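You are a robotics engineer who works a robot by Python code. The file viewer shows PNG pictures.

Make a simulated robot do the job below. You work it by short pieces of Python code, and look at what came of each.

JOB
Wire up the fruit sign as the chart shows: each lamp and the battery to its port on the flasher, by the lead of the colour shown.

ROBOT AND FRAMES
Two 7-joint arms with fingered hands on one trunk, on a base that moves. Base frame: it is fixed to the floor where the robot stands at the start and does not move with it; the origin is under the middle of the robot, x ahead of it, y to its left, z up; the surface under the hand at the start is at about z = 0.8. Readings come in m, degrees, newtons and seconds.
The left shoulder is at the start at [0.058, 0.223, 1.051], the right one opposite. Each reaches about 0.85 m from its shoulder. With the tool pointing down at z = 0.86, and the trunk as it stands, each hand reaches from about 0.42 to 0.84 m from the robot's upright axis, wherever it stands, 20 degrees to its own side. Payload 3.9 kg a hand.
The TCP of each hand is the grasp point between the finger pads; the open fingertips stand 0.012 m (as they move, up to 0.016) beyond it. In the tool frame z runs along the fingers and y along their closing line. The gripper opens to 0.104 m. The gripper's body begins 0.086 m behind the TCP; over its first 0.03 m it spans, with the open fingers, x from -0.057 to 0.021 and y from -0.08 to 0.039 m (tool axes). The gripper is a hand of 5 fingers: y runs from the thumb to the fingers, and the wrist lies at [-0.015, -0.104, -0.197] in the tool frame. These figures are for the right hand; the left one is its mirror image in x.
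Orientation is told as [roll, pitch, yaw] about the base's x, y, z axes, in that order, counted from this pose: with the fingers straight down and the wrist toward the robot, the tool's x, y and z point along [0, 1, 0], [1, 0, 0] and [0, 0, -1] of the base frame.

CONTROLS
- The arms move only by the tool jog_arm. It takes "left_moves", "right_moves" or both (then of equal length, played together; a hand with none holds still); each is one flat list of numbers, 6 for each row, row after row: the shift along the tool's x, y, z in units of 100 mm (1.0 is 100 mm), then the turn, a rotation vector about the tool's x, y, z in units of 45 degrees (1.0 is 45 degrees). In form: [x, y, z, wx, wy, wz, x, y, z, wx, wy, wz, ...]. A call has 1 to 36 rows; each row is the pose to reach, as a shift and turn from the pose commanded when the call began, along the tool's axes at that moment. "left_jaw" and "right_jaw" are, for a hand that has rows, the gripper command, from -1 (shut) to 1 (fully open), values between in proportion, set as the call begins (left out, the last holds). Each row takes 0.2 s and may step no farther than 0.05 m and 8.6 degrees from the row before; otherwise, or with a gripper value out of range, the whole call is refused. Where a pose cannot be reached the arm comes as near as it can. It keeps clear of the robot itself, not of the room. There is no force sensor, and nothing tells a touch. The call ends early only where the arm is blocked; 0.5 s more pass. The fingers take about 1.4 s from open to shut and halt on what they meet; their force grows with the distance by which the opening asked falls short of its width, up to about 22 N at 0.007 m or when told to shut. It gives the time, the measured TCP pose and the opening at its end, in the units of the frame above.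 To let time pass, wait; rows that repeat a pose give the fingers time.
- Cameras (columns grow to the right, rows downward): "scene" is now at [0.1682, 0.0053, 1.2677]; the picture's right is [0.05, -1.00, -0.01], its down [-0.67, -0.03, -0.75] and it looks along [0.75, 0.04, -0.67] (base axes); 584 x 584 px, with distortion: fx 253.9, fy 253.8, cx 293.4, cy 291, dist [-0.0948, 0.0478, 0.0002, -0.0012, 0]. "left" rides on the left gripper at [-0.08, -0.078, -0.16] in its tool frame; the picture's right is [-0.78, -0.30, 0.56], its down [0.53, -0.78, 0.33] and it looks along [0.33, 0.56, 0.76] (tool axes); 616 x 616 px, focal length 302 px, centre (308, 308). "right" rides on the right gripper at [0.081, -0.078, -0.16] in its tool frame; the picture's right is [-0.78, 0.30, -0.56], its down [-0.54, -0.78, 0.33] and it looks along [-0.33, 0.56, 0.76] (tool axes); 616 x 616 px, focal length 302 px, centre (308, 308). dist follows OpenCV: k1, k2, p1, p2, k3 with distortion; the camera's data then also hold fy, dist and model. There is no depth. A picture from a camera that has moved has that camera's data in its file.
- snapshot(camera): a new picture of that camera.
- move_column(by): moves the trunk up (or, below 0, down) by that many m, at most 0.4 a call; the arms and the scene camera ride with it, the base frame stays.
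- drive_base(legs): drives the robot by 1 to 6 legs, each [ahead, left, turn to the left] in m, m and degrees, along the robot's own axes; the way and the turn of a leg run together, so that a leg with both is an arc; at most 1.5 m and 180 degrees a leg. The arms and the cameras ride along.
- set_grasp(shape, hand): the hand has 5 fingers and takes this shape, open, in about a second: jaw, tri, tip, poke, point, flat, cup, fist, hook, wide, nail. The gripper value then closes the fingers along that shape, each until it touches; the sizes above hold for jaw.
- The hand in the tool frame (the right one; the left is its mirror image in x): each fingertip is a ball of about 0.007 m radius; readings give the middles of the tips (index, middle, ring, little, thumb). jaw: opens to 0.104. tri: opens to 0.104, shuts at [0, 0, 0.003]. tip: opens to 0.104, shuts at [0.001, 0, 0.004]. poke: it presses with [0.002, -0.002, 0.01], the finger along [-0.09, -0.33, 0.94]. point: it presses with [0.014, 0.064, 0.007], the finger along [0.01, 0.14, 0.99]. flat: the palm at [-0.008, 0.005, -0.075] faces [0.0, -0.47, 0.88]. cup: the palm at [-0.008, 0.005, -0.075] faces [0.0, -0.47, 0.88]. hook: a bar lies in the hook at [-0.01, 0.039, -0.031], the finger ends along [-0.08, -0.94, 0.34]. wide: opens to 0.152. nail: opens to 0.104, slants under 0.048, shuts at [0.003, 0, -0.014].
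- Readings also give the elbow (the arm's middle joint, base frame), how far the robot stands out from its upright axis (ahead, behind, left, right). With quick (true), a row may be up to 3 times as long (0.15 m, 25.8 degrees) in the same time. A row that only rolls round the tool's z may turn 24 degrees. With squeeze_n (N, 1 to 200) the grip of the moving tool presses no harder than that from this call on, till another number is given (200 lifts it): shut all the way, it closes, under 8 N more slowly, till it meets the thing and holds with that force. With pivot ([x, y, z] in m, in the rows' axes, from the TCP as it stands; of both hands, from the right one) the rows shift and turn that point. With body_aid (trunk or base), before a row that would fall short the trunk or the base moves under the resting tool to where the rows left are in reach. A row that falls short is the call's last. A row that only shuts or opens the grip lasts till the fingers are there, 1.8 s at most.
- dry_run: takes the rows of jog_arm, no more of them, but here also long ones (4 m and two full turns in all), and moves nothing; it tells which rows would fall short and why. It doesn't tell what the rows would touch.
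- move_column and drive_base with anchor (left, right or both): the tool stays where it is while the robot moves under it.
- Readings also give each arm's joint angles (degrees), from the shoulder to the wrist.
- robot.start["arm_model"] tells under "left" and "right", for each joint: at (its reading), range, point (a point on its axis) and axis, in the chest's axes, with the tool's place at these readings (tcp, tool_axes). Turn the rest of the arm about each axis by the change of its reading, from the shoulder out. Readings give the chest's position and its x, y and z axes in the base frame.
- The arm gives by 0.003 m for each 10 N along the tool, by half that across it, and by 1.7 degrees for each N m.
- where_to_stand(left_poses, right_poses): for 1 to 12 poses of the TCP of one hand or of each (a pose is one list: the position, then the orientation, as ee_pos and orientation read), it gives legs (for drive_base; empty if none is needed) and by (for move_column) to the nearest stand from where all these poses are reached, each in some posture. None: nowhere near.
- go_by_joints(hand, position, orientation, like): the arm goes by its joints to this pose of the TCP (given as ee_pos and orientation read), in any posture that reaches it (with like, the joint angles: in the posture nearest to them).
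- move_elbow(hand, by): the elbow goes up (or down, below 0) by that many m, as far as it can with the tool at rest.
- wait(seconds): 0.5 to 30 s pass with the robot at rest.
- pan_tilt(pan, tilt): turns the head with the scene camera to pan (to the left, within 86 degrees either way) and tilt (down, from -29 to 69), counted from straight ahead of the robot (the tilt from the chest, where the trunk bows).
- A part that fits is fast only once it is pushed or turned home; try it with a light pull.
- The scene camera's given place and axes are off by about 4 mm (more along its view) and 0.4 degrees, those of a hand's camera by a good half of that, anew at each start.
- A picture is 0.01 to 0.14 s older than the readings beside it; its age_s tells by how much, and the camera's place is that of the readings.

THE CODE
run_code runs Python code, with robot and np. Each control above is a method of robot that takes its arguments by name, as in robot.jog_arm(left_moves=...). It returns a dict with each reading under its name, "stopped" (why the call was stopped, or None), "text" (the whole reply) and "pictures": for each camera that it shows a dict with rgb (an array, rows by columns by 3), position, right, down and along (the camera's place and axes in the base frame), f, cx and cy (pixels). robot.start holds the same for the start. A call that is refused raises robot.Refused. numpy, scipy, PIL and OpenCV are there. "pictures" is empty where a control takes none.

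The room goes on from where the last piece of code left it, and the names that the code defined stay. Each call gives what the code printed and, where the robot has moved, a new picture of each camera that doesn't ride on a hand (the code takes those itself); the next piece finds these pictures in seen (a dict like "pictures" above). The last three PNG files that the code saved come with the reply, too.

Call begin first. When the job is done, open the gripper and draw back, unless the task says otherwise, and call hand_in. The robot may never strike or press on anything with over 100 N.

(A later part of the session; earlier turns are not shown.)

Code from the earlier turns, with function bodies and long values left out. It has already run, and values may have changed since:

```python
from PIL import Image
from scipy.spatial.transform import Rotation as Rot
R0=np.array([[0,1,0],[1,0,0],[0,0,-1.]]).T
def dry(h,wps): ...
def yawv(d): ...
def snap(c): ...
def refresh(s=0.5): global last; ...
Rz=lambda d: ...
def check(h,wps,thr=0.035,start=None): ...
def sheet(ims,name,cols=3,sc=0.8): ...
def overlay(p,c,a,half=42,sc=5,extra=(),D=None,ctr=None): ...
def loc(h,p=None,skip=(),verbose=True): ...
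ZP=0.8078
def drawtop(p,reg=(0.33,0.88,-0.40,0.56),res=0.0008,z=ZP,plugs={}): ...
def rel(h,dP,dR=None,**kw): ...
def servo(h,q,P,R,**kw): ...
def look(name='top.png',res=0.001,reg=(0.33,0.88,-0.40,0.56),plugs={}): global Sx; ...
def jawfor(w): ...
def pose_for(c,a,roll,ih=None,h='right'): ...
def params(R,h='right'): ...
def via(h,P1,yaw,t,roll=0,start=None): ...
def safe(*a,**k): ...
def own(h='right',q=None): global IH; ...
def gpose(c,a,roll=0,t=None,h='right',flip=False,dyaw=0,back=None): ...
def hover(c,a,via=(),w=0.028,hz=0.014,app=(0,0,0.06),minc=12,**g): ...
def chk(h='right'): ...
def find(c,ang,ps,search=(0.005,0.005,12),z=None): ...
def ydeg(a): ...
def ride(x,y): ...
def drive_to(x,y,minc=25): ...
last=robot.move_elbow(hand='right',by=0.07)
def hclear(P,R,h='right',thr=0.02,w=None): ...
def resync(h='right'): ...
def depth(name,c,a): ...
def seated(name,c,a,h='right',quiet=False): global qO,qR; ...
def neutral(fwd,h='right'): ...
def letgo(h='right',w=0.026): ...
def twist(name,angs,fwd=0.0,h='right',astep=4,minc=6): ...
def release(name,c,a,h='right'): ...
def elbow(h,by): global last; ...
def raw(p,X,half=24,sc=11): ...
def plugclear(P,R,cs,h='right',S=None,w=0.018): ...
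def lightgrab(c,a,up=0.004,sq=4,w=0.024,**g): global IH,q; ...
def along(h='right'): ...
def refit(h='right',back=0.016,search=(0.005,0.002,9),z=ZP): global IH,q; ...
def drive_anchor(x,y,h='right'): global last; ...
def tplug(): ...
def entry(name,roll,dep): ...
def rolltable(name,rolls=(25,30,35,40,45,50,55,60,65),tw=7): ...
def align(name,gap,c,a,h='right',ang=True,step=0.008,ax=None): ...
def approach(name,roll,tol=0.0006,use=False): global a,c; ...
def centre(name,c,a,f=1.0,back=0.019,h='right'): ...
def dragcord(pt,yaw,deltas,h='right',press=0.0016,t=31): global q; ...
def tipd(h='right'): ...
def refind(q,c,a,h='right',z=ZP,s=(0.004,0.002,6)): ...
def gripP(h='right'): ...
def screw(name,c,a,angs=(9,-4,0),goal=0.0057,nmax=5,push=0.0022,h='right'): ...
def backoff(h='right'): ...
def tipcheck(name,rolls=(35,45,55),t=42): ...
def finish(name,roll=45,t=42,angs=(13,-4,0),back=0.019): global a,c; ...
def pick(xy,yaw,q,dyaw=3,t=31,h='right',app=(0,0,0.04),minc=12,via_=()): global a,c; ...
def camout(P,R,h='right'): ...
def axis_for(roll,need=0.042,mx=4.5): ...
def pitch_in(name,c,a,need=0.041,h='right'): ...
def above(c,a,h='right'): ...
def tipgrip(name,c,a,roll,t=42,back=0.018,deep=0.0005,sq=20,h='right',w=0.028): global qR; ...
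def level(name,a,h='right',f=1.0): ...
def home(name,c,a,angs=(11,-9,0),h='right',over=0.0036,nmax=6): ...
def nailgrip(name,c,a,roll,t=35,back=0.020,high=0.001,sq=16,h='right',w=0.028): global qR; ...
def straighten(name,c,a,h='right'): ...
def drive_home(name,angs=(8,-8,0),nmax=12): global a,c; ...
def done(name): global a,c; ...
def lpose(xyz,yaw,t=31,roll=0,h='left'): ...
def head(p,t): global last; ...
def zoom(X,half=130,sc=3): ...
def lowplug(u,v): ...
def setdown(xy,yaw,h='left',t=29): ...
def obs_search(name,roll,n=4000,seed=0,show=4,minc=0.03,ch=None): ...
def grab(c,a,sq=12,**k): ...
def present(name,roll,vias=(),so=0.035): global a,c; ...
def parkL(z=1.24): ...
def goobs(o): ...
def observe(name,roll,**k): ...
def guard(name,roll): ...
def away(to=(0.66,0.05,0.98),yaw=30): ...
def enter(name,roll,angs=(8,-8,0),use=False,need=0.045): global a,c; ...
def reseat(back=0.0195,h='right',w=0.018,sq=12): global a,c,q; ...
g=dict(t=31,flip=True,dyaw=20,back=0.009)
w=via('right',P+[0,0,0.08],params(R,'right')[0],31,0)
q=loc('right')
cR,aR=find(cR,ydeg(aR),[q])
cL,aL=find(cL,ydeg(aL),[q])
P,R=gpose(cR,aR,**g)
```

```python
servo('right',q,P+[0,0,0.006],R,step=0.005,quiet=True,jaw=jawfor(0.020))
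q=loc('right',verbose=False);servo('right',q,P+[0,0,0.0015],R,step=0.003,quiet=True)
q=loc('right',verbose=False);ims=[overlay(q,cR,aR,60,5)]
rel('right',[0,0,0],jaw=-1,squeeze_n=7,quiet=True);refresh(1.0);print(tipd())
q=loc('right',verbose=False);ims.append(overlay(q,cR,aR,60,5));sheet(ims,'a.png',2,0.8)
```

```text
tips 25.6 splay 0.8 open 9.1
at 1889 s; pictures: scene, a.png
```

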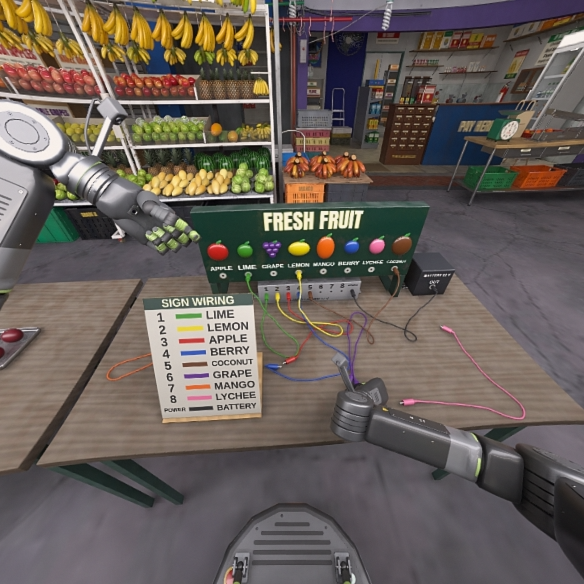

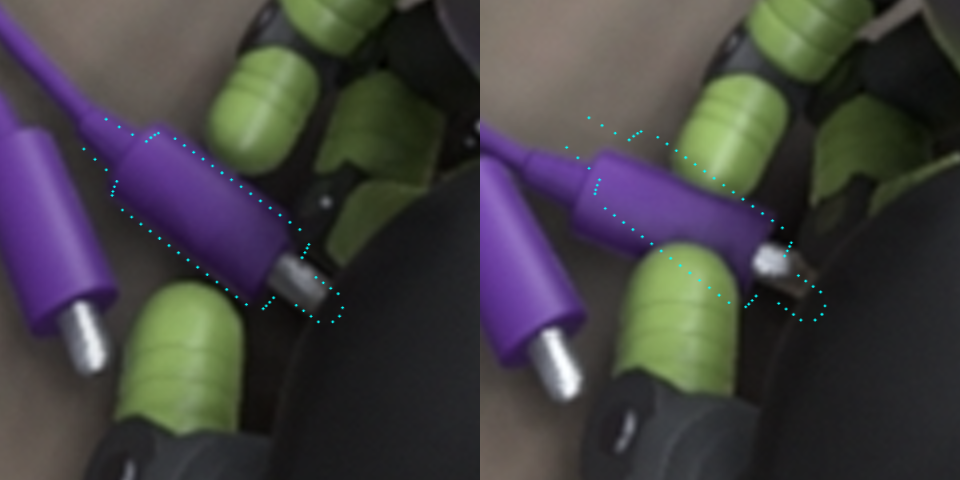

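```python
rel('right',[0,0,0.004],quiet=True)
rel('right',[0.008,-0.03,0],step=0.008,quiet=True)
rel('right',[0.018,-0.036,0],Rz(-22),step=0.008,astep=4,quiet=True);chk()
rel('right',[0,0,-0.004],quiet=True)
rel('right',[0,0,0],jaw=jawfor(0.026),quiet=True);refresh(.5)
rel('right',[0,0,0.05],step=0.01,quiet=True);refresh(.5)
q=loc('right');Image.fromarray(q['rgb']).save('b.png')
Image.fromarray(drawtop(q,(0.40,0.65,-0.10,0.20),res=0.0004)).save('a.png')
```

```text
tips 25.6 splay 0.8 open 9.0
  loc right 0 of 0 [0. 0. 0.] [0. 0. 0.]
at 1897 s; pictures: scene, b.png, a.png
```

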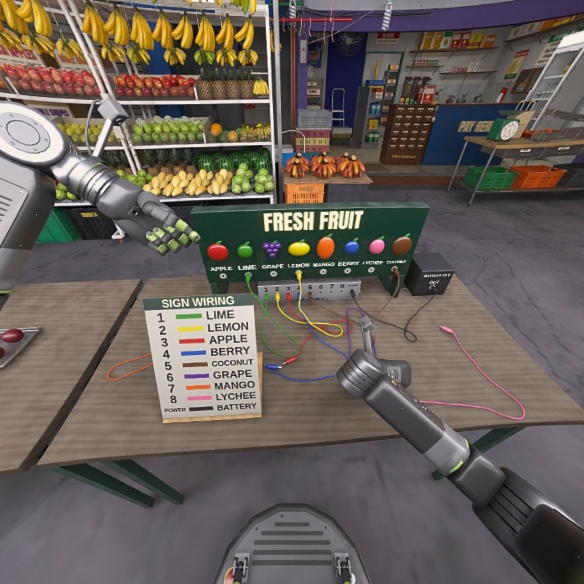

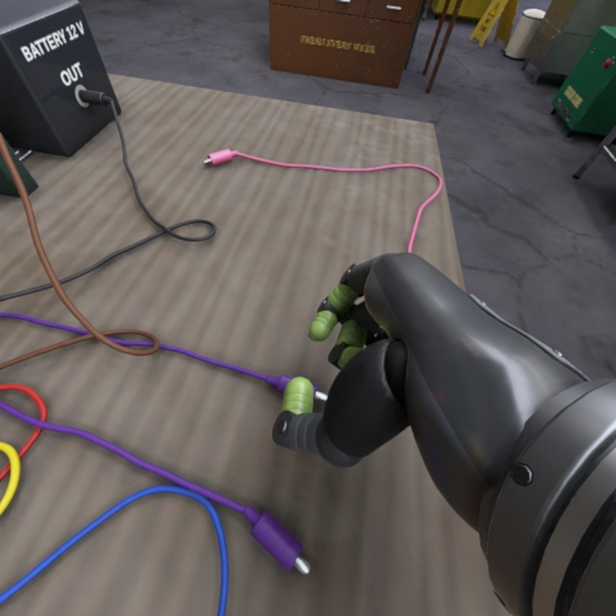

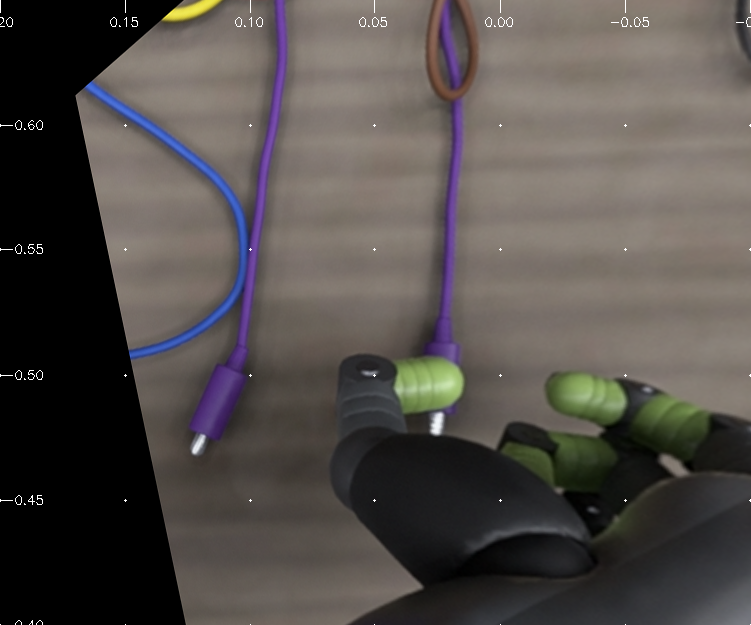

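```python
def flipmove(cX,aX,deltas,dyaw=10,back=0.010,h='right',w=0.022,sq=7):
    global q
    g=dict(t=31,flip=True,dyaw=dyaw,back=back)
    hover(cX,aX,hz=0.02,w=w,app=(0,0,0.045),**g)
    q=loc(h,verbose=False);cX,aX=find(cX,ydeg(aX),[q]);P,R=gpose(cX,aX,**g)
    servo(h,q,P+[0,0,0.006],R,step=0.005,quiet=True,jaw=jawfor(0.020))
    q=loc(h,verbose=False);servo(h,q,P+[0,0,0.0015],R,step=0.003,quiet=True)
    q=loc(h,verbose=False);ims=[overlay(q,cX,aX,60,5)]
    rel(h,[0,0,0],jaw=-1,squeeze_n=sq,quiet=True);refresh(1.0);chk(h)
    q=loc(h,verbose=False);ims.append(overlay(q,cX,aX,60,5));sheet(ims,'p.png',2,0.6)
    rel(h,[0,0,0.004],quiet=True)
    for d in deltas: rel(h,[d[0],d[1],0],Rz(d[2]) if len(d)>2 else None,step=0.008,astep=4,quiet=True)
    chk(h);rel(h,[0,0,-0.004],quiet=True)
    rel(h,[0,0,0],jaw=jawfor(0.026),quiet=True);refresh(.5)
    rel(h,[0,0,0.05],step=0.01,quiet=True);refresh(.5);q=loc(h,verbose=False)
cL,aL=find((0.477,0.117),155,[q])
flipmove(cL,aL,[(-0.028,-0.004,0)])
Image.fromarray(drawtop(q,(0.40,0.78,-0.10,0.25),res=0.0005)).save('a.png')
```

```text
found [0.4766 0.1186 0.8078] yaw 156.0 [(50, 46)]
  clearance {'table:itip': 18}
right at [0.491  0.1141 0.8137] err mm [0.2 0.8 0. ] deg 0.3 open 0.024 q [16.7, -2.4, -35.3, 92.1, -41.7, -113.1, 134.1]
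found [0.4747 0.1171 0.8078] yaw 156.4 [(43, 38)]
   tips 23.0 splay 0.4 open 9.0
   tips 23.0 splay 0.4 open 9.0
at 1909 s; pictures: scene, p.png, a.png
```

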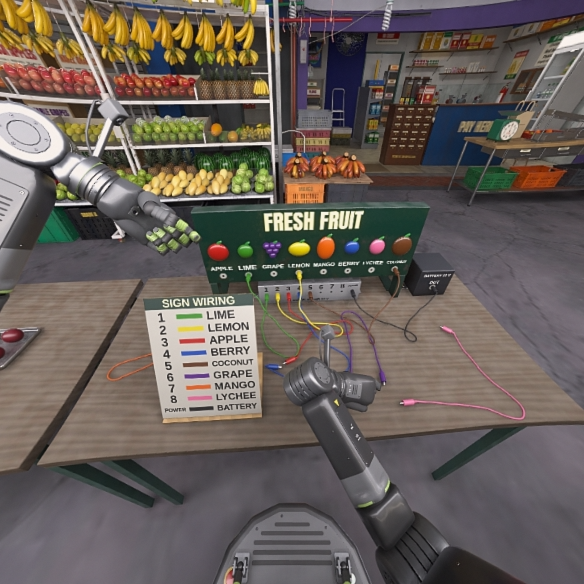

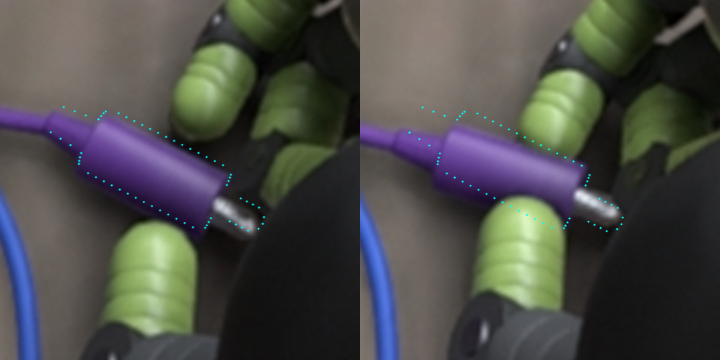

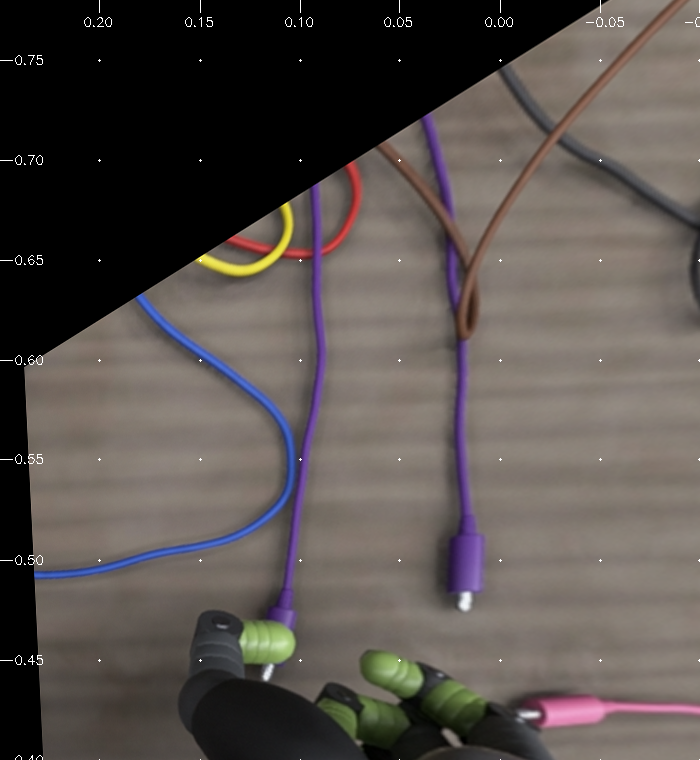

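```python
safe('right',via('right',(0.50,0.0,0.93),60,31,0),step=0.025,jaw=jawfor(0.028))
drive_to(0.15,0.28)
P,R=gpose(np.array([0.485,0.018,ZP]),yawv(178),t=31,dyaw=3)
w=via('right',P+[0,0,0.06],181,31,0)
print(check('right',w+[(P,R)]));print(dry('right',w+[(P,R)])[:300])
```

```text
right at [ 0.4995 -0.0003  0.9285] err mm [-0.5 -0.3 -1.5] deg 0.2 open 0.0289 q [6.4, 44.6, -9.5, 124.5, 28.5, -70.8, 72.1]
base [0.1545, 0.2757, -0.2] None {} {}
({'table:itip': -2, 'table:palm': 16}, np.float64(0.0), array([  35.,   39.,  -39.,   69.,   93., -100.,  -66.]))
every row is in reach
right fingertips at the last pose, as now bent (base frame): [[0.505, 0.04, 0.807], [0.532, 0.015, 0.83], [0.55, 0.011, 0.829], [0.563, 0.01, 0.829], [0.506, -0.005, 0.808]]
at 1915 s; pictures: scene
```

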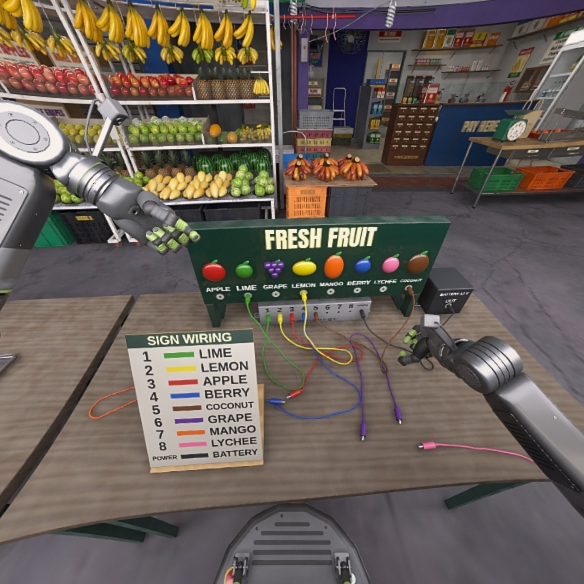

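```python
safe('right',w,step=0.025)
q=loc('right')
pick([0.485,0.019],178,q,dyaw=3)
```

```text
right at [0.5003 0.0173 0.8537] err mm [0.  0.1 0. ] deg 0.4 open 0.0289 q [36.2, 41.8, -35.7, 77.4, 96.7, -104.8, -58.0]
  loc right 0 of 0 [0. 0. 0.] [0. 0. 0.]
found [0.4841 0.0185 0.8078] yaw 177.3 [(32, 28)]
  clearance {'table:itip': 12, 'table:palm': 30}
right at [0.4979 0.0186 0.8075] err mm [-1.4  1.1 -0.2] deg 0.3 open 0.0289 q [34.0, 39.6, -37.1, 72.2, 93.2, -101.1, -62.8]
  plug [0.4861 0.0166 0.8078] 177.1 [(37, 34)] n 0
  plug [0.4863 0.0184 0.8078] 177.7 [(45, 42)] n 0
  tool err before closing [-2.5 -1.4  0.8]
  refit [0.4819 0.0139 0.8078] 181.1 [(35, 34)] (array([ 0.0215, -0.0019, -0.0025]), array([ 0.8564, -0.006 ,  0.5163]))
  tool err closed [-2.6 -1.3  0.8] tips 23.2 splay -0.2 open 8.2
   tips 24.6 splay 0.5 open 8.1
  own [(36, 35)] shift mm 0.3 deg 1.1 tips 24.6 splay 0.5 open 8.1
at 1925 s; pictures: scene, p.png
```

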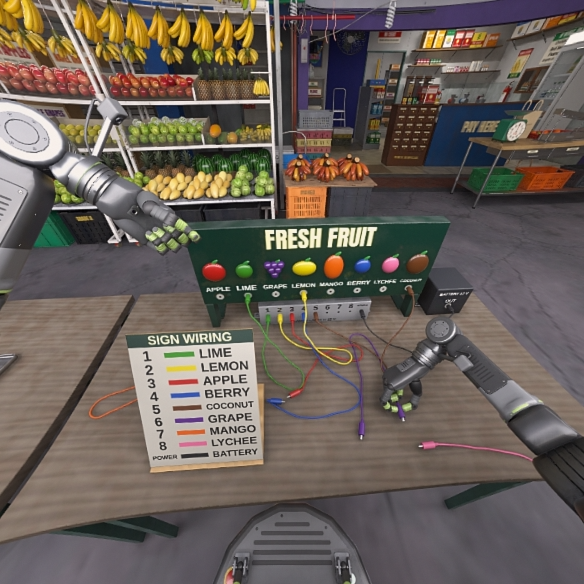

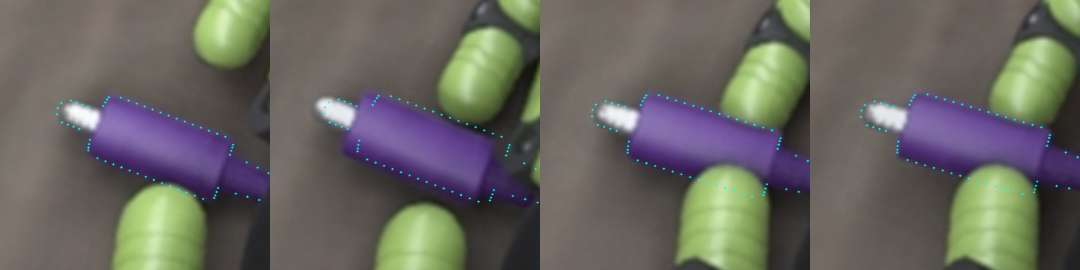

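```python
w=[pose_for((0.485,0.03,0.85),yawv(170),0),pose_for((0.50,0.07,0.875),yawv(140),0),pose_for((0.53,0.10,0.885),yawv(105),0),pose_for((0.57,0.12,0.89),yawv(70),5),pose_for((0.61,0.125,0.89),yawv(40),15)]
safe('right',w,step=0.015,astep=5,fresh=False);chk();im=own()
name='p6'
for ro in (36,40,44,48,52,56): print(ro,hclear(*entry(name,ro,0.003)),hclear(*entry(name,ro,0.0104)))
look(res=0.0007,reg=(0.40,0.86,-0.15,0.45))
```

```text
clearance {'table:ring': 27}
right at [0.5958 0.1155 0.8782] err mm [-0.2  0.4  1.4] deg 0.4 open 0.0081 q [10.8, 17.2, -19.3, 120.9, 3.1, -92.8, 89.5]
   tips 24.6 splay 0.5 open 8.1
  own [(35, 34)] shift mm 0.5 deg 0.3 tips 24.6 splay 0.5 open 8.1
36 {'in_p5:tip': 11, 'in_p5:ttip': 16} {'sign:cam': 20, 'lamps:cam': 13, 'flasher:itip': 14, 'flasher:ttip': 15, 'in_p5:tip': 11, 'in_p5:ttip': 16}
40 {'table:idip': 18, 'table:ipip': 20, 'lamps:cam': 20, 'in_p5:tip': 13, 'in_p5:ttip': 17} {'table:idip': 18, 'sign:cam': 20, 'lamps:cam': 14, 'flasher:itip': 14, 'flasher:ttip': 15, 'in_p5:tip': 13, 'in_p5:ttip': 17}
44 {'table:idip': 16, 'table:ipip': 16, 'lamps:cam': 15, 'in_p5:tip': 15, 'in_p5:ttip': 17} {'table:idip': 16, 'table:ipip': 16, 'sign:cam': 20, 'lamps:cam': 8, 'flasher:itip': 14, 'flasher:ttip': 15, 'in_p5:tip': 15, 'in_p5:ttip': 17}
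48 {'table:ipip': 13, 'table:idip': 14, 'lamps:cam': 13, 'in_p5:tip': 17, 'in_p5:ttip': 18} {'table:ipip': 13, 'table:idip': 14, 'sign:cam': 20, 'lamps:cam': 6, 'flasher:itip': 14, 'flasher:ttip': 15, 'in_p5:tip': 17, 'in_p5:ttip': 18}
52 {'table:ipip': 9, 'table:idip': 12, 'lamps:cam': 15, 'in_p5:ttip': 18, 'in_p5:tip': 19} {'table:ipip': 9, 'table:idip': 12, 'sign:cam': 20, 'lamps:cam': 8, 'flasher:itip': 14, 'flasher:ttip': 15, 'in_p5:ttip': 18, 'in_p5:tip': 20}
56 {'table:ipip': 6, 'table:idip': 10, 'lamps:cam': 20, 'in_p5:ttip': 19} {'table:ipip': 6, 'table:idip': 10, 'sign:cam': 20, 'lamps:cam': 12, 'flasher:itip': 14, 'flasher:ttip': 15, 'in_p5:ttip': 19}
at 1933 s; pictures: scene, top.png
```

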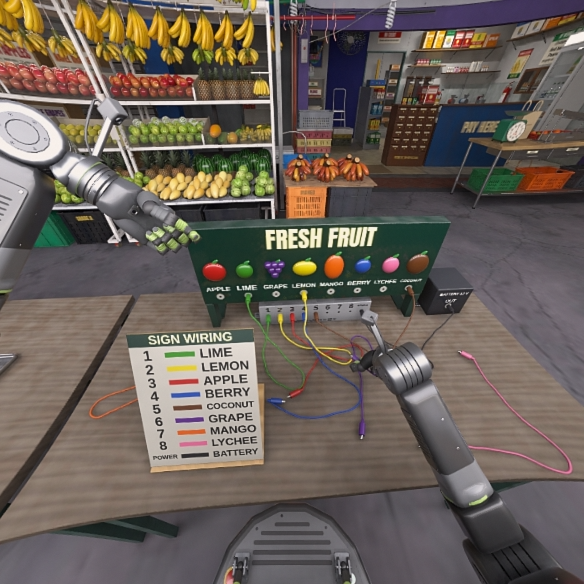

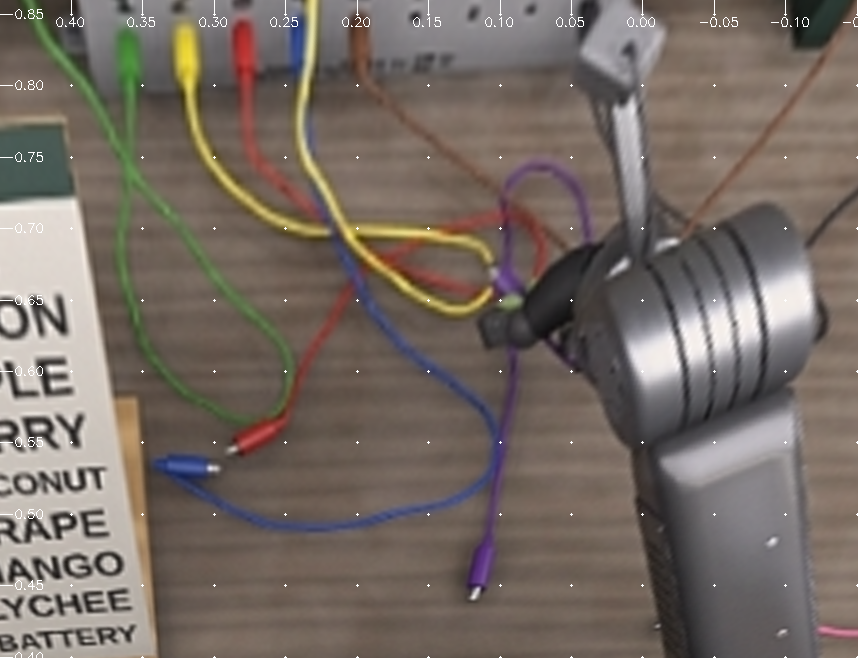

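```python
for ro in (24,28,32): print(ro,hclear(*entry(name,ro,0.0104)))
ROLL=38
observe(name,ROLL)
present(name,ROLL,[pose_for((0.68,0.14,0.885),yawv(15),30),pose_for((0.73,0.155,0.865),yawv(6),38)])
```

```text
24 {'sign:cam': 20, 'lamps:cam': 6, 'flasher:itip': 14, 'flasher:ttip': 15, 'in_p5:tip': 4, 'in_p5:ttip': 15}
28 {'sign:cam': 20, 'lamps:cam': 7, 'flasher:itip': 14, 'flasher:ttip': 15, 'in_p5:tip': 6, 'in_p5:ttip': 15}
32 {'sign:cam': 20, 'lamps:cam': 11, 'flasher:itip': 14, 'flasher:ttip': 15, 'in_p5:tip': 8, 'in_p5:ttip': 16}
  obs 0.437 [0.595 0.466 0.937] [-82.  62. -27.] stereo 76 los 10 clear 37 [505.  83.]
  obs 0.443 [0.587 0.46  0.957] [-79.  52. -30.] stereo 72 los 13 clear 32 [429.  66.]
  obs 0.444 [0.623 0.493 0.905] [-54.  43. -10.] stereo 74 los 12 clear 39 [516. 114.]
  obs 0.445 [0.635 0.45  0.94 ] [-86.  47. -26.] stereo 76 los 10 clear 34 [412. 164.]
  obs 0.450 [0.598 0.454 0.939] [-80.  46. -25.] stereo 74 los 11 clear 35 [419. 120.]
  obs 0.456 [0.645 0.493 0.954] [-40.  40.  14.] stereo 66 los 16 clear 35 [557. 210.]
  cands 103 {'chartfore': 59}
  clearance {'chart:tip': 30, 'strut2:lit': 35}
{'chart:fore': 39, 'strut2:lit': 37, 'strut2:palm2': 41}
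  clearance {'table:idip': 17, 'in_p5:ttip': 22}
right at [0.7583 0.1696 0.8376] err mm [-0.   0.7  1.2] deg 0.6 open 0.0082 q [39.2, 9.0, -31.9, 74.7, 13.0, -83.7, 134.1]
  own [(36, 36)] shift mm 0.4 deg 1.3 tips 23.5 splay 1.3 open 8.2
  stereo [(36, 36), (38, 29)] (5, 3) moved [ 0.1 -0.2  0.5] deg 2.7 t 28.5 [ 0.0218 -0.0025 -0.0026] tips 23.5 splay 1.3 open 8.2
tip: gap 25.0 right 1.4 up 3.6 mm; axis right 2.1 up 2.4 deg
at 1940 s; pictures: scene, b.png
```

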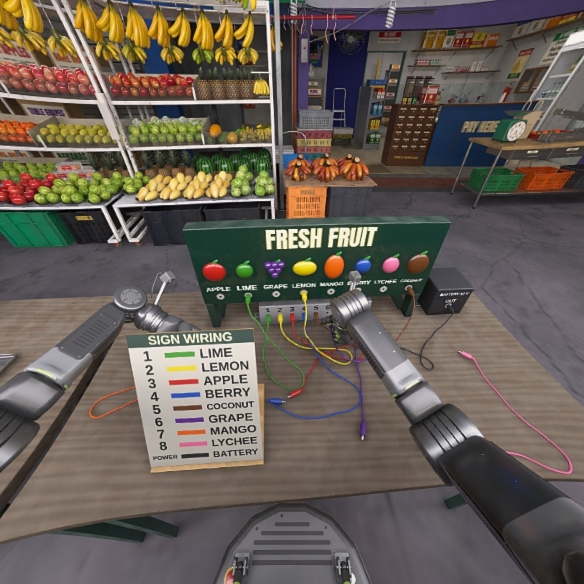

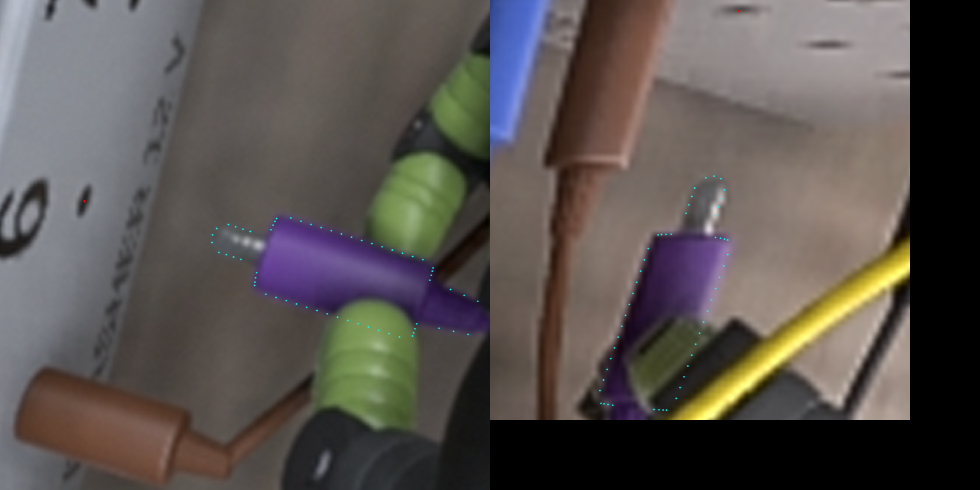

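```python
ROLL=39
enter(name,ROLL,angs=(7,-7,0))
```

```text
entry clearance {'table:idip': 18, 'in_p5:tip': 11, 'in_p5:ttip': 16}
  stereo [(36, 36), (36, 33)] (5, 3) moved [0.  0.1 0.3] deg 0.6 t 28.4 [ 0.0219 -0.0027 -0.0027] tips 23.5 splay 1.3 open 8.2
   tip: gap 7.1 right -0.1 up 0.4 mm; axis right 2.3 up 3.2 deg
  stereo [(36, 35), (36, 29)] (4, 2) moved [ 0.1 -0.   0.1] deg 0.5 t 28.0 [ 0.0221 -0.0028 -0.0028] tips 23.5 splay 1.3 open 8.2
   tip: gap 3.7 right -0.4 up 0.3 mm; axis right 2.4 up 3.7 deg
  stereo [(36, 35), (37, 35)] (4, 2) moved [-0.4  0.2  0.2] deg 0.9 t 28.2 [ 0.0217 -0.0031 -0.003 ] tips 23.6 splay 1.3 open 8.0
tip: gap -1.7 right 0.0 up 0.7 mm; axis right 1.6 up 4.1 deg cmd-actual mm: fwd 0.7 up -0.5 side -0.6 | N fwd 3 up -1 side -4
   pitch_in: shift 1.7, +2.6 deg
   depth 1.9 axis r 0.4 u 1.1 [(36, 35), (37, 34)] grip back 21.6 above 1.5 tips 23.6 splay 1.3 open 8.0 cmd-actual mm: fwd 0.4 up -0.3 side -0.5 
   depth 3.4 axis r 2.7 u 3.1 [(36, 35), (37, 33)] grip back 20.6 above 1.4 tips 23.1 splay 2.3 open 6.9 cmd-actual mm: fwd 0.7 up 0.5 side -0.3 
   depth 4.7 axis r -0.4 u 0.3 [(35, 33), (38, 33)] grip back 20.5 above 1.7 tips 23.1 splay 2.3 open 6.7 cmd-actual mm: fwd 1.6 up 0.1 side -0.5 
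   depth 5.5 axis r -1.6 u 0.2 [(34, 32), (37, 32)] grip back 20.0 above 1.9 tips 23.1 splay 2.3 open 6.5 cmd-actual mm: fwd 1.7 up -0.6 side -0.6 
   depth 6.2 axis r 0.5 u 2.5 [(35, 32), (38, 31)] grip back 20.4 above 2.2 tips 23.6 splay 3.4 open 6.8 cmd-actual mm: fwd 1.9 up 0.7 side -0.6 
   depth 6.7 axis r -0.0 u 1.6 [(33, 31), (37, 31)] grip back 20.0 above 2.7 tips 23.6 splay 3.4 open 6.3 cmd-actual mm: fwd 2.2 up 0.6 side -0.5 
   depth 7.9 axis r -1.0 u 0.9 [(34, 31), (37, 32)] grip back 20.2 above 2.8 tips 23.7 splay 3.6 open 6.4 cmd-actual mm: fwd 1.8 up 0.0 side -0.6 
   depth 8.8 axis r 0.8 u 3.0 [(33, 31), (37, 31)] grip back 19.8 above 2.9 tips 23.7 splay 3.6 open 6.4 cmd-actual mm: fwd 1.7 up 0.8 side -0.5 
   depth 10.0 axis r 0.2 u 3.1 [(33, 31), (37, 30)] grip back 19.7 above 3.1 tips 23.7 splay 3.6 open 6.3 cmd-actual mm: fwd 1.7 up 0.5 side -0.7 
   depth 10.4 axis r 0.2 u 1.0 [(33, 31), (37, 34)] grip back 19.0 above 2.1 tips 23.6 splay 3.4 open 6.4 cmd-actual mm: fwd 2.5 up 0.1 side -0.4 
{'lamps:cam': 18, 'flasher:itip': 11, 'flasher:ttip': 12, 'in_p5:tip': 15, 'in_p5:ttip': 19}
at 1977 s; pictures: scene, b.png
```

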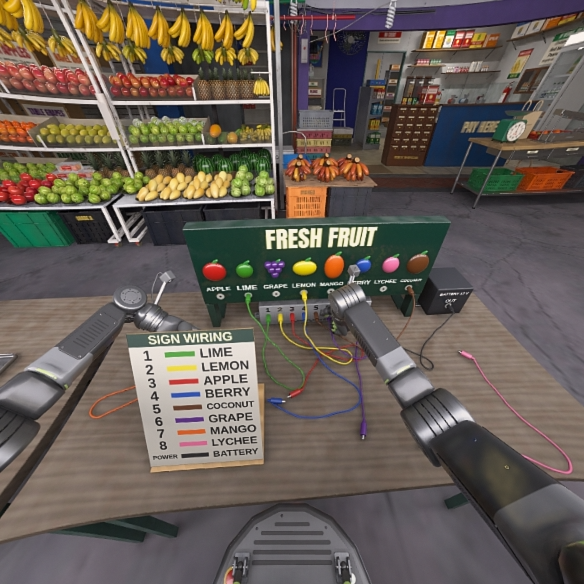

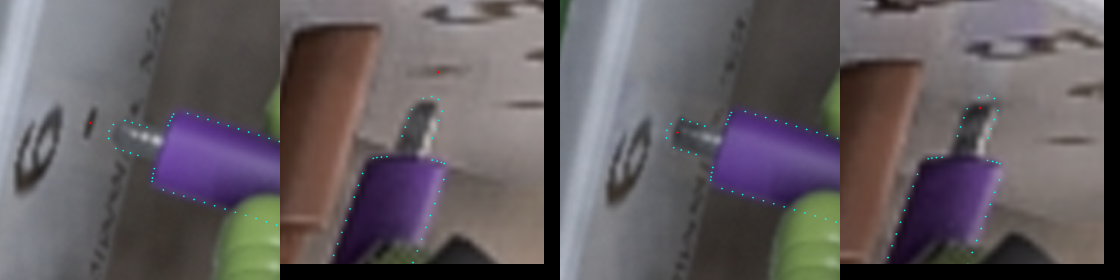

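```python
done(name)
```

```text
depth 10.4 axis r -0.4 u 0.0 [(35, 35), (50, 44)] grip back 21.4 above 17.9 tips 40.5 splay 0.4 open 26.3 cmd-actual mm: fwd -0.2 up 0.6 side -0.0
at 1980 s; pictures: scene, a.png
```

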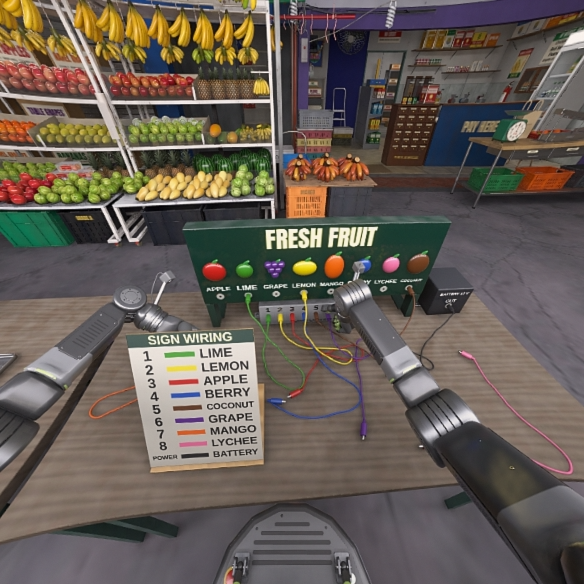

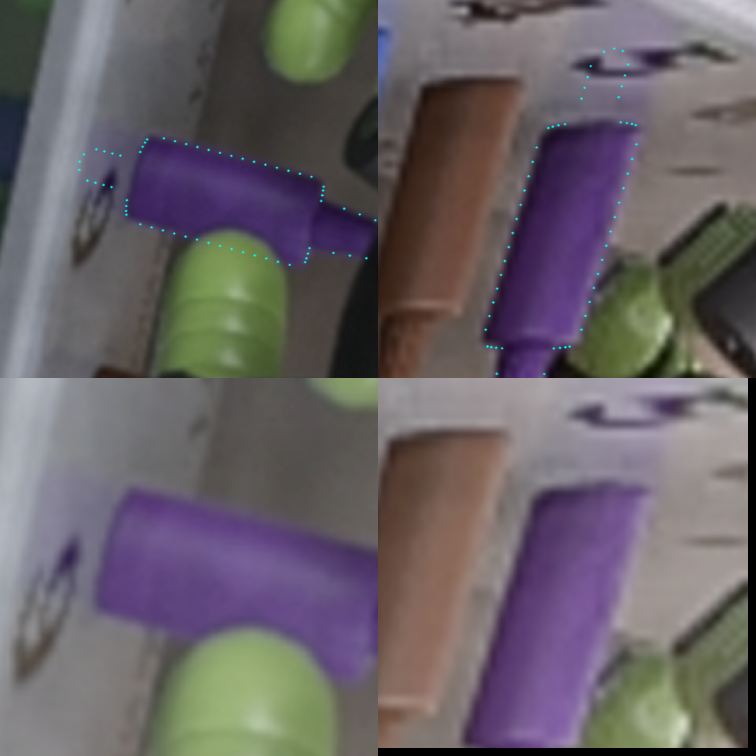

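```python
away((0.60,-0.02,1.0),60)
parkL()
safe('right',via('right',(0.50,-0.10,1.0),100,31,0),step=0.025,minc=15)
look(res=0.0006,reg=(0.38,0.86,-0.15,0.45))
```

```text
clearance {'table:idip': 30, 'sign:tip': 28, 'sign:cam': 35, 'lamps:cam': 28, 'flasher:itip': 25, 'in_p5:ttip': 30, 'in_p9:ipip': 24, 'in_p6:ttip': 14}
right at [ 0.6001 -0.0218  1.0006] err mm [ 0.1 -1.8  0.6] deg 0.3 open 0.0279 q [14.1, 66.1, -13.3, 126.4, 44.2, -65.8, 82.7]
  clearance {'chart:tip': 30, 'strut2:lit': 34}
left at [0.5947 0.4948 1.241 ] err mm [ 0.4 -0.7  1. ] deg 0.4 open 0.0161 q [76.1, 48.1, -35.2, 79.5, 114.8, -105.8, 80.4]
right at [ 0.499  -0.0993  0.9992] err mm [-1.   0.7 -0.8] deg 0.1 open 0.0279 q [-27.9, 66.6, 35.1, 111.9, 101.4, -64.0, 4.2]
at 1990 s; pictures: scene, top.png
```

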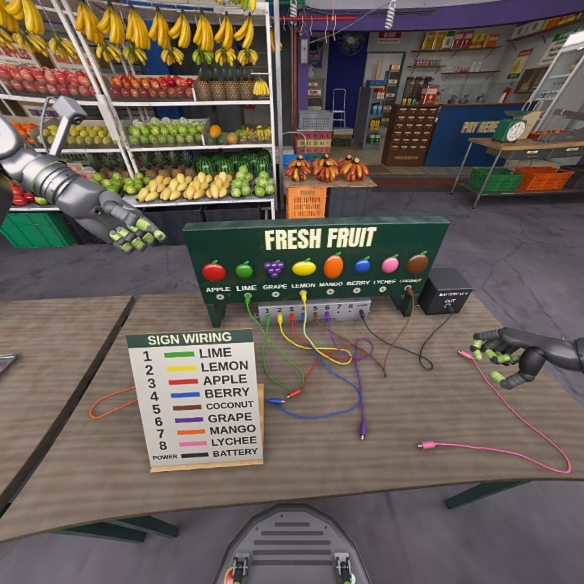

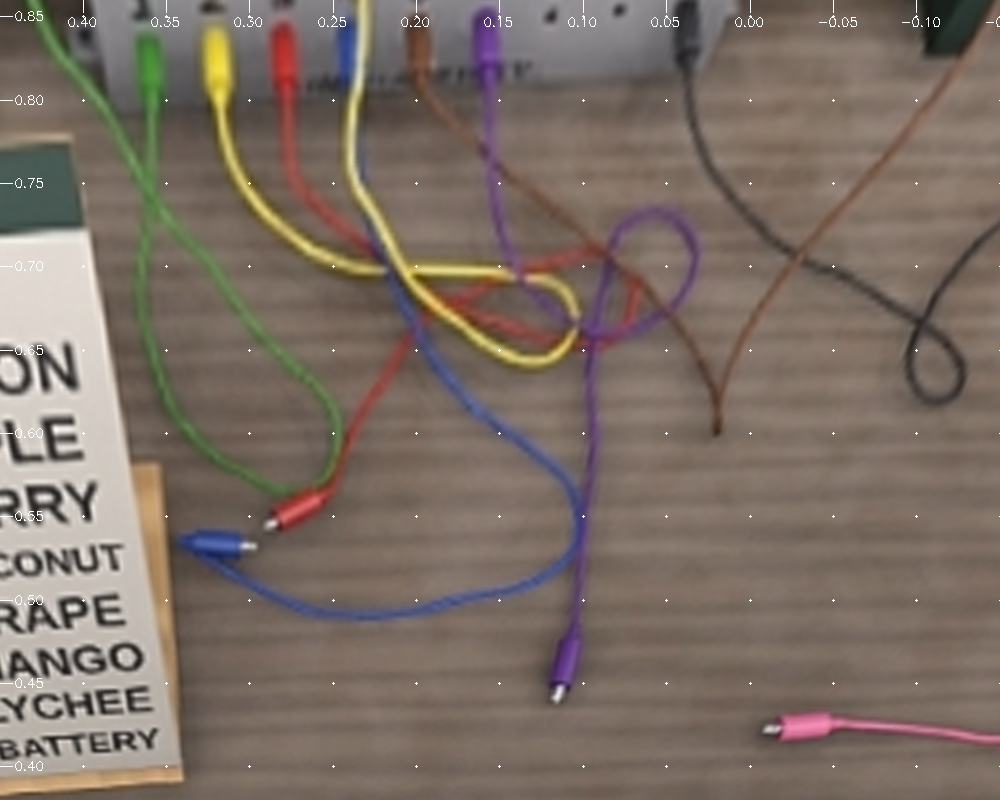

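```python
drive_to(0.165,0.43)
P,R=gpose(np.array([0.447,0.114,ZP]),yawv(166),t=31,dyaw=3)
w=via('right',P+[0,0,0.06],169,31,0)
print(check('right',w+[(P,R)]));print(dry('right',w+[(P,R)])[:300])
safe('right',w,step=0.025)
q=loc('right')
pick([0.447,0.114],166,q,dyaw=3)
```

```text
base [0.1596, 0.4291, -0.1] None {} {}
({'table:itip': -2, 'table:palm': 16}, np.float64(0.0001), array([ 21.,  50., -29.,  78.,  99., -94., -63.]))
every row is in reach
right fingertips at the last pose, as now bent (base frame): [[0.472, 0.128, 0.806], [0.492, 0.099, 0.83], [0.51, 0.092, 0.827], [0.523, 0.087, 0.827], [0.464, 0.086, 0.807]]
right at [0.4624 0.1086 0.8529] err mm [ 0.6 -1.4 -0.8] deg 0.2 open 0.0279 q [20.1, 54.2, -23.8, 86.3, 102.3, -97.7, -55.9]
  loc right 0 of 0 [0. 0. 0.] [0. 0. 0.]
found [0.449  0.1133 0.8078] yaw 165.1 [(36, 31)]
  clearance {'table:itip': 12, 'table:palm': 30}
right at [0.4645 0.109  0.8083] err mm [ 0.8 -0.1  0.6] deg 0.2 open 0.0279 q [19.3, 50.8, -25.7, 80.1, 98.9, -95.2, -60.8]
  plug [0.4489 0.1136 0.8078] 165.8 [(43, 41)] n 0
  plug [0.4505 0.1139 0.8078] 165.4 [(44, 41)] n 0
  tool err before closing [-0.4  1.1  2.7]
  refit [0.4499 0.1114 0.8078] 169.9 [(34, 33)] (array([ 0.0203, -0.0026, -0.0038]), array([ 0.8589, -0.0212,  0.5117]))
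  tool err closed [0.3 1.  0.5] tips 22.6 splay 0.5 open 7.1
   tips 24.6 splay 2.0 open 6.7
  own [(33, 32)] shift mm 0.3 deg 0.8 tips 24.6 splay 2.0 open 6.7
at 2002 s; pictures: scene, p.png
```

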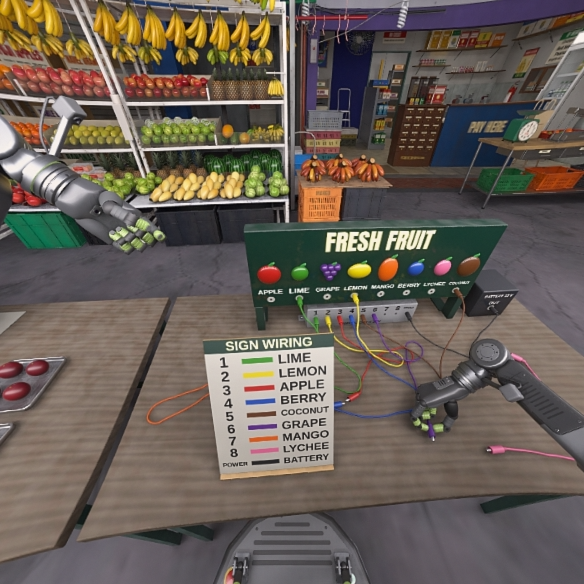

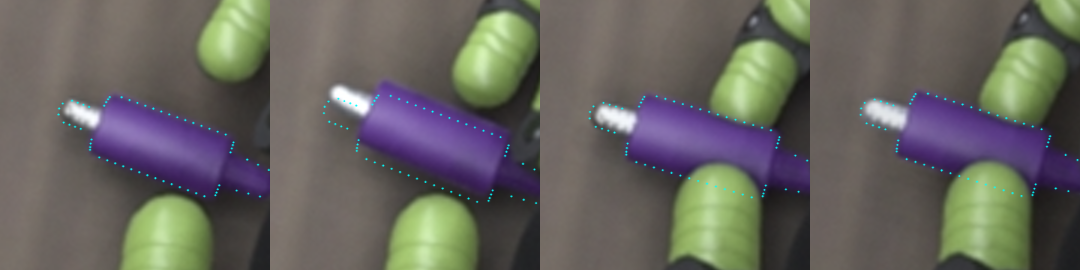

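```python
w=[pose_for((0.45,0.135,0.85),yawv(162),0),pose_for((0.47,0.19,0.88),yawv(145),0),pose_for((0.51,0.235,0.90),yawv(128),0),pose_for((0.57,0.27,0.915),yawv(108),0)]
safe('right',w,step=0.012,astep=4,fresh=False);chk();im=own()
look(res=0.0006,reg=(0.45,0.86,-0.10,0.45))
Image.fromarray(snap('right')['rgb']).save('b.png')
```

```text
clearance {'table:itip': 27}
right at [0.5772 0.2546 0.9029] err mm [ 0.2 -1.5  1.3] deg 0.2 open 0.0067 q [16.4, 47.2, -22.0, 112.9, 67.1, -59.9, 22.6]
   tips 24.6 splay 2.0 open 6.7
  own [(33, 32)] shift mm 0.3 deg 1.0 tips 24.6 splay 2.0 open 6.7
at 2008 s; pictures: scene, top.png, b.png
```

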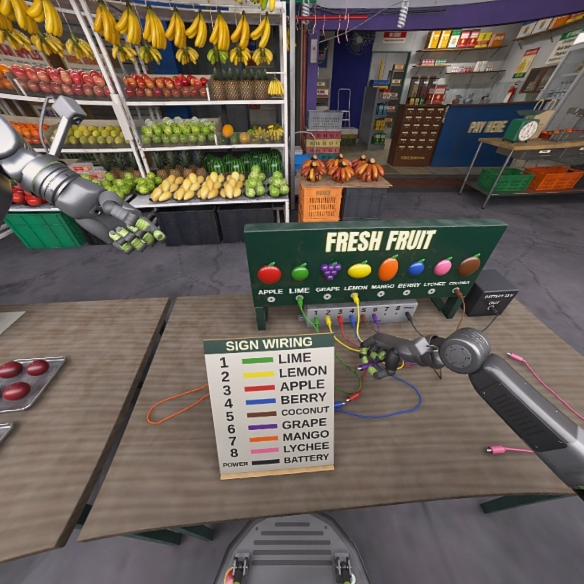

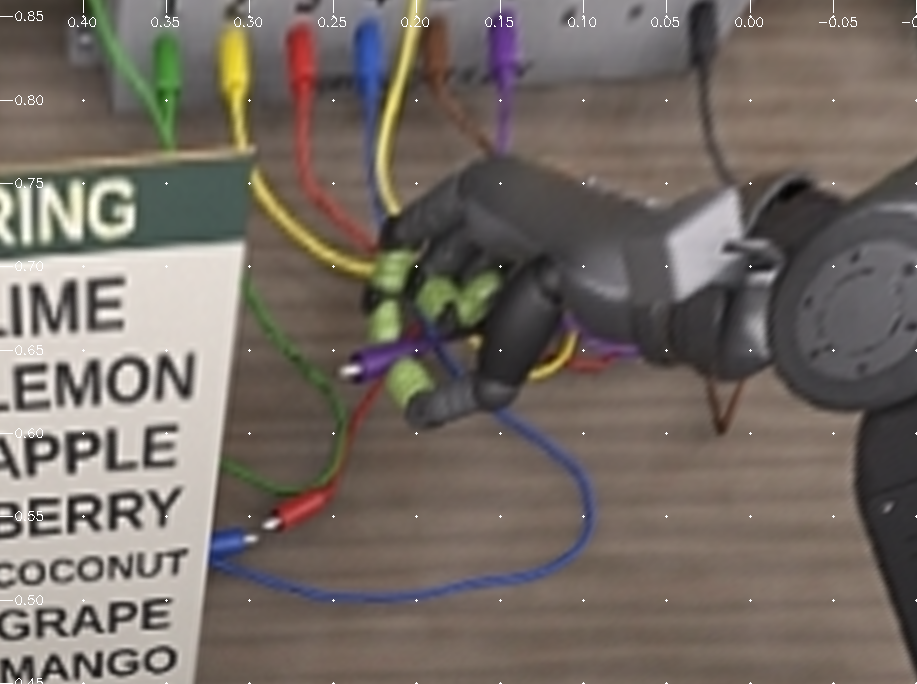

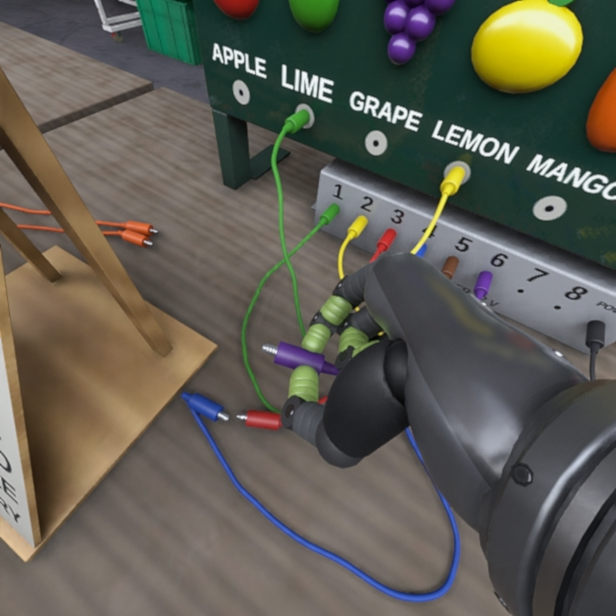

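```python
name='grape'
w=[pose_for((0.62,0.32,0.93),yawv(98),0),pose_for((0.655,0.375,0.945),yawv(88),0)]
safe('right',w,step=0.012,astep=4,fresh=False);chk();im=own()
for ro in (44,50,56,62,68): print(ro,hclear(*entry(name,ro,0.0104)),check('right',[pose_for((0.69,0.34,0.955),yawv(45),25),pose_for((0.73,0.325,0.945),yawv(12),45),entry(name,ro,0.0104)]))
look(res=0.0006,reg=(0.45,0.86,-0.10,0.45))
```

```text
clearance {'chart:camarm': 24}
right at [0.6583 0.3583 0.9333] err mm [ 1.5 -1.3  1.4] deg 0.1 open 0.0067 q [30.7, 25.5, -31.9, 109.1, 33.7, -72.3, 53.0]
   tips 24.6 splay 2.0 open 6.7
  own [(33, 30)] shift mm 0.2 deg 0.2 tips 24.6 splay 2.0 open 6.7
44 {'sign:itip': 11, 'sign:ttip': 13, 'lamps:tmcp': 18, 'in_lemon:imcp': 5, 'in_lemon:iprox': 10} ({'sign:itip': 11, 'sign:cam': 17, 'lamps:tmcp': 18, 'flasher:idip': 22, 'chart:camarm': 32, 'in_lemon:imcp': 5, 'in_lemon:palm': 21}, np.float64(0.0003), array([ 42.,  -0., -15.,  78.,   8., -92., 123.]))
50 {'sign:itip': 11, 'sign:ttip': 13, 'lamps:tmcp': 18, 'in_lemon:imcp': 2, 'in_lemon:iprox': 11} ({'sign:itip': 11, 'sign:cam': 17, 'lamps:tmcp': 17, 'flasher:idip': 20, 'chart:camarm': 32, 'in_lemon:imcp': 2, 'in_lemon:palm': 18}, np.float64(0.0003), array([ 41.,  -0., -12.,  78.,  12., -91., 122.]))
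56 {'sign:itip': 11, 'sign:ttip': 13, 'lamps:tmcp': 18, 'in_lemon:imcp': 1, 'in_lemon:iprox': 14} ({'sign:itip': 11, 'sign:cam': 17, 'lamps:tmcp': 17, 'lamps:cam': 30, 'flasher:idip': 18, 'chart:camarm': 32, 'in_lemon:imcp': 1, 'in_lemon:palm': 16}, np.float64(0.0003), array([ 40.,  -1.,  -8.,  78.,  16., -90., 121.]))
62 {'sign:itip': 11, 'sign:ttip': 13, 'lamps:tmcp': 19, 'flasher:idip': 20, 'in_lemon:imcp': 1, 'in_lemon:palm': 15} ({'sign:itip': 11, 'sign:cam': 17, 'lamps:tip': 18, 'lamps:cam': 25, 'flasher:idip': 17, 'chart:camarm': 32, 'in_lemon:imcp': 1, 'in_lemon:palm': 15}, np.float64(0.0003), array([ 40.,  -1.,  -5.,  78.,  20., -89., 120.]))
68 {'sign:itip': 11, 'sign:ttip': 13, 'flasher:idip': 19, 'in_lemon:imcp': 2, 'in_lemon:palm': 15} ({'sign:itip': 11, 'sign:cam': 17, 'lamps:tip': 16, 'lamps:cam': 22, 'flasher:idip': 16, 'chart:camarm': 32, 'in_p3:ipip': 31, 'in_lemon:imcp': 2, 'in_lemon:palm': 15}, np.float64(0.0003), array([ 39.,  -1.,  -1.,  77.,  25., -88., 119.]))
at 2011 s; pictures: scene, top.png
```

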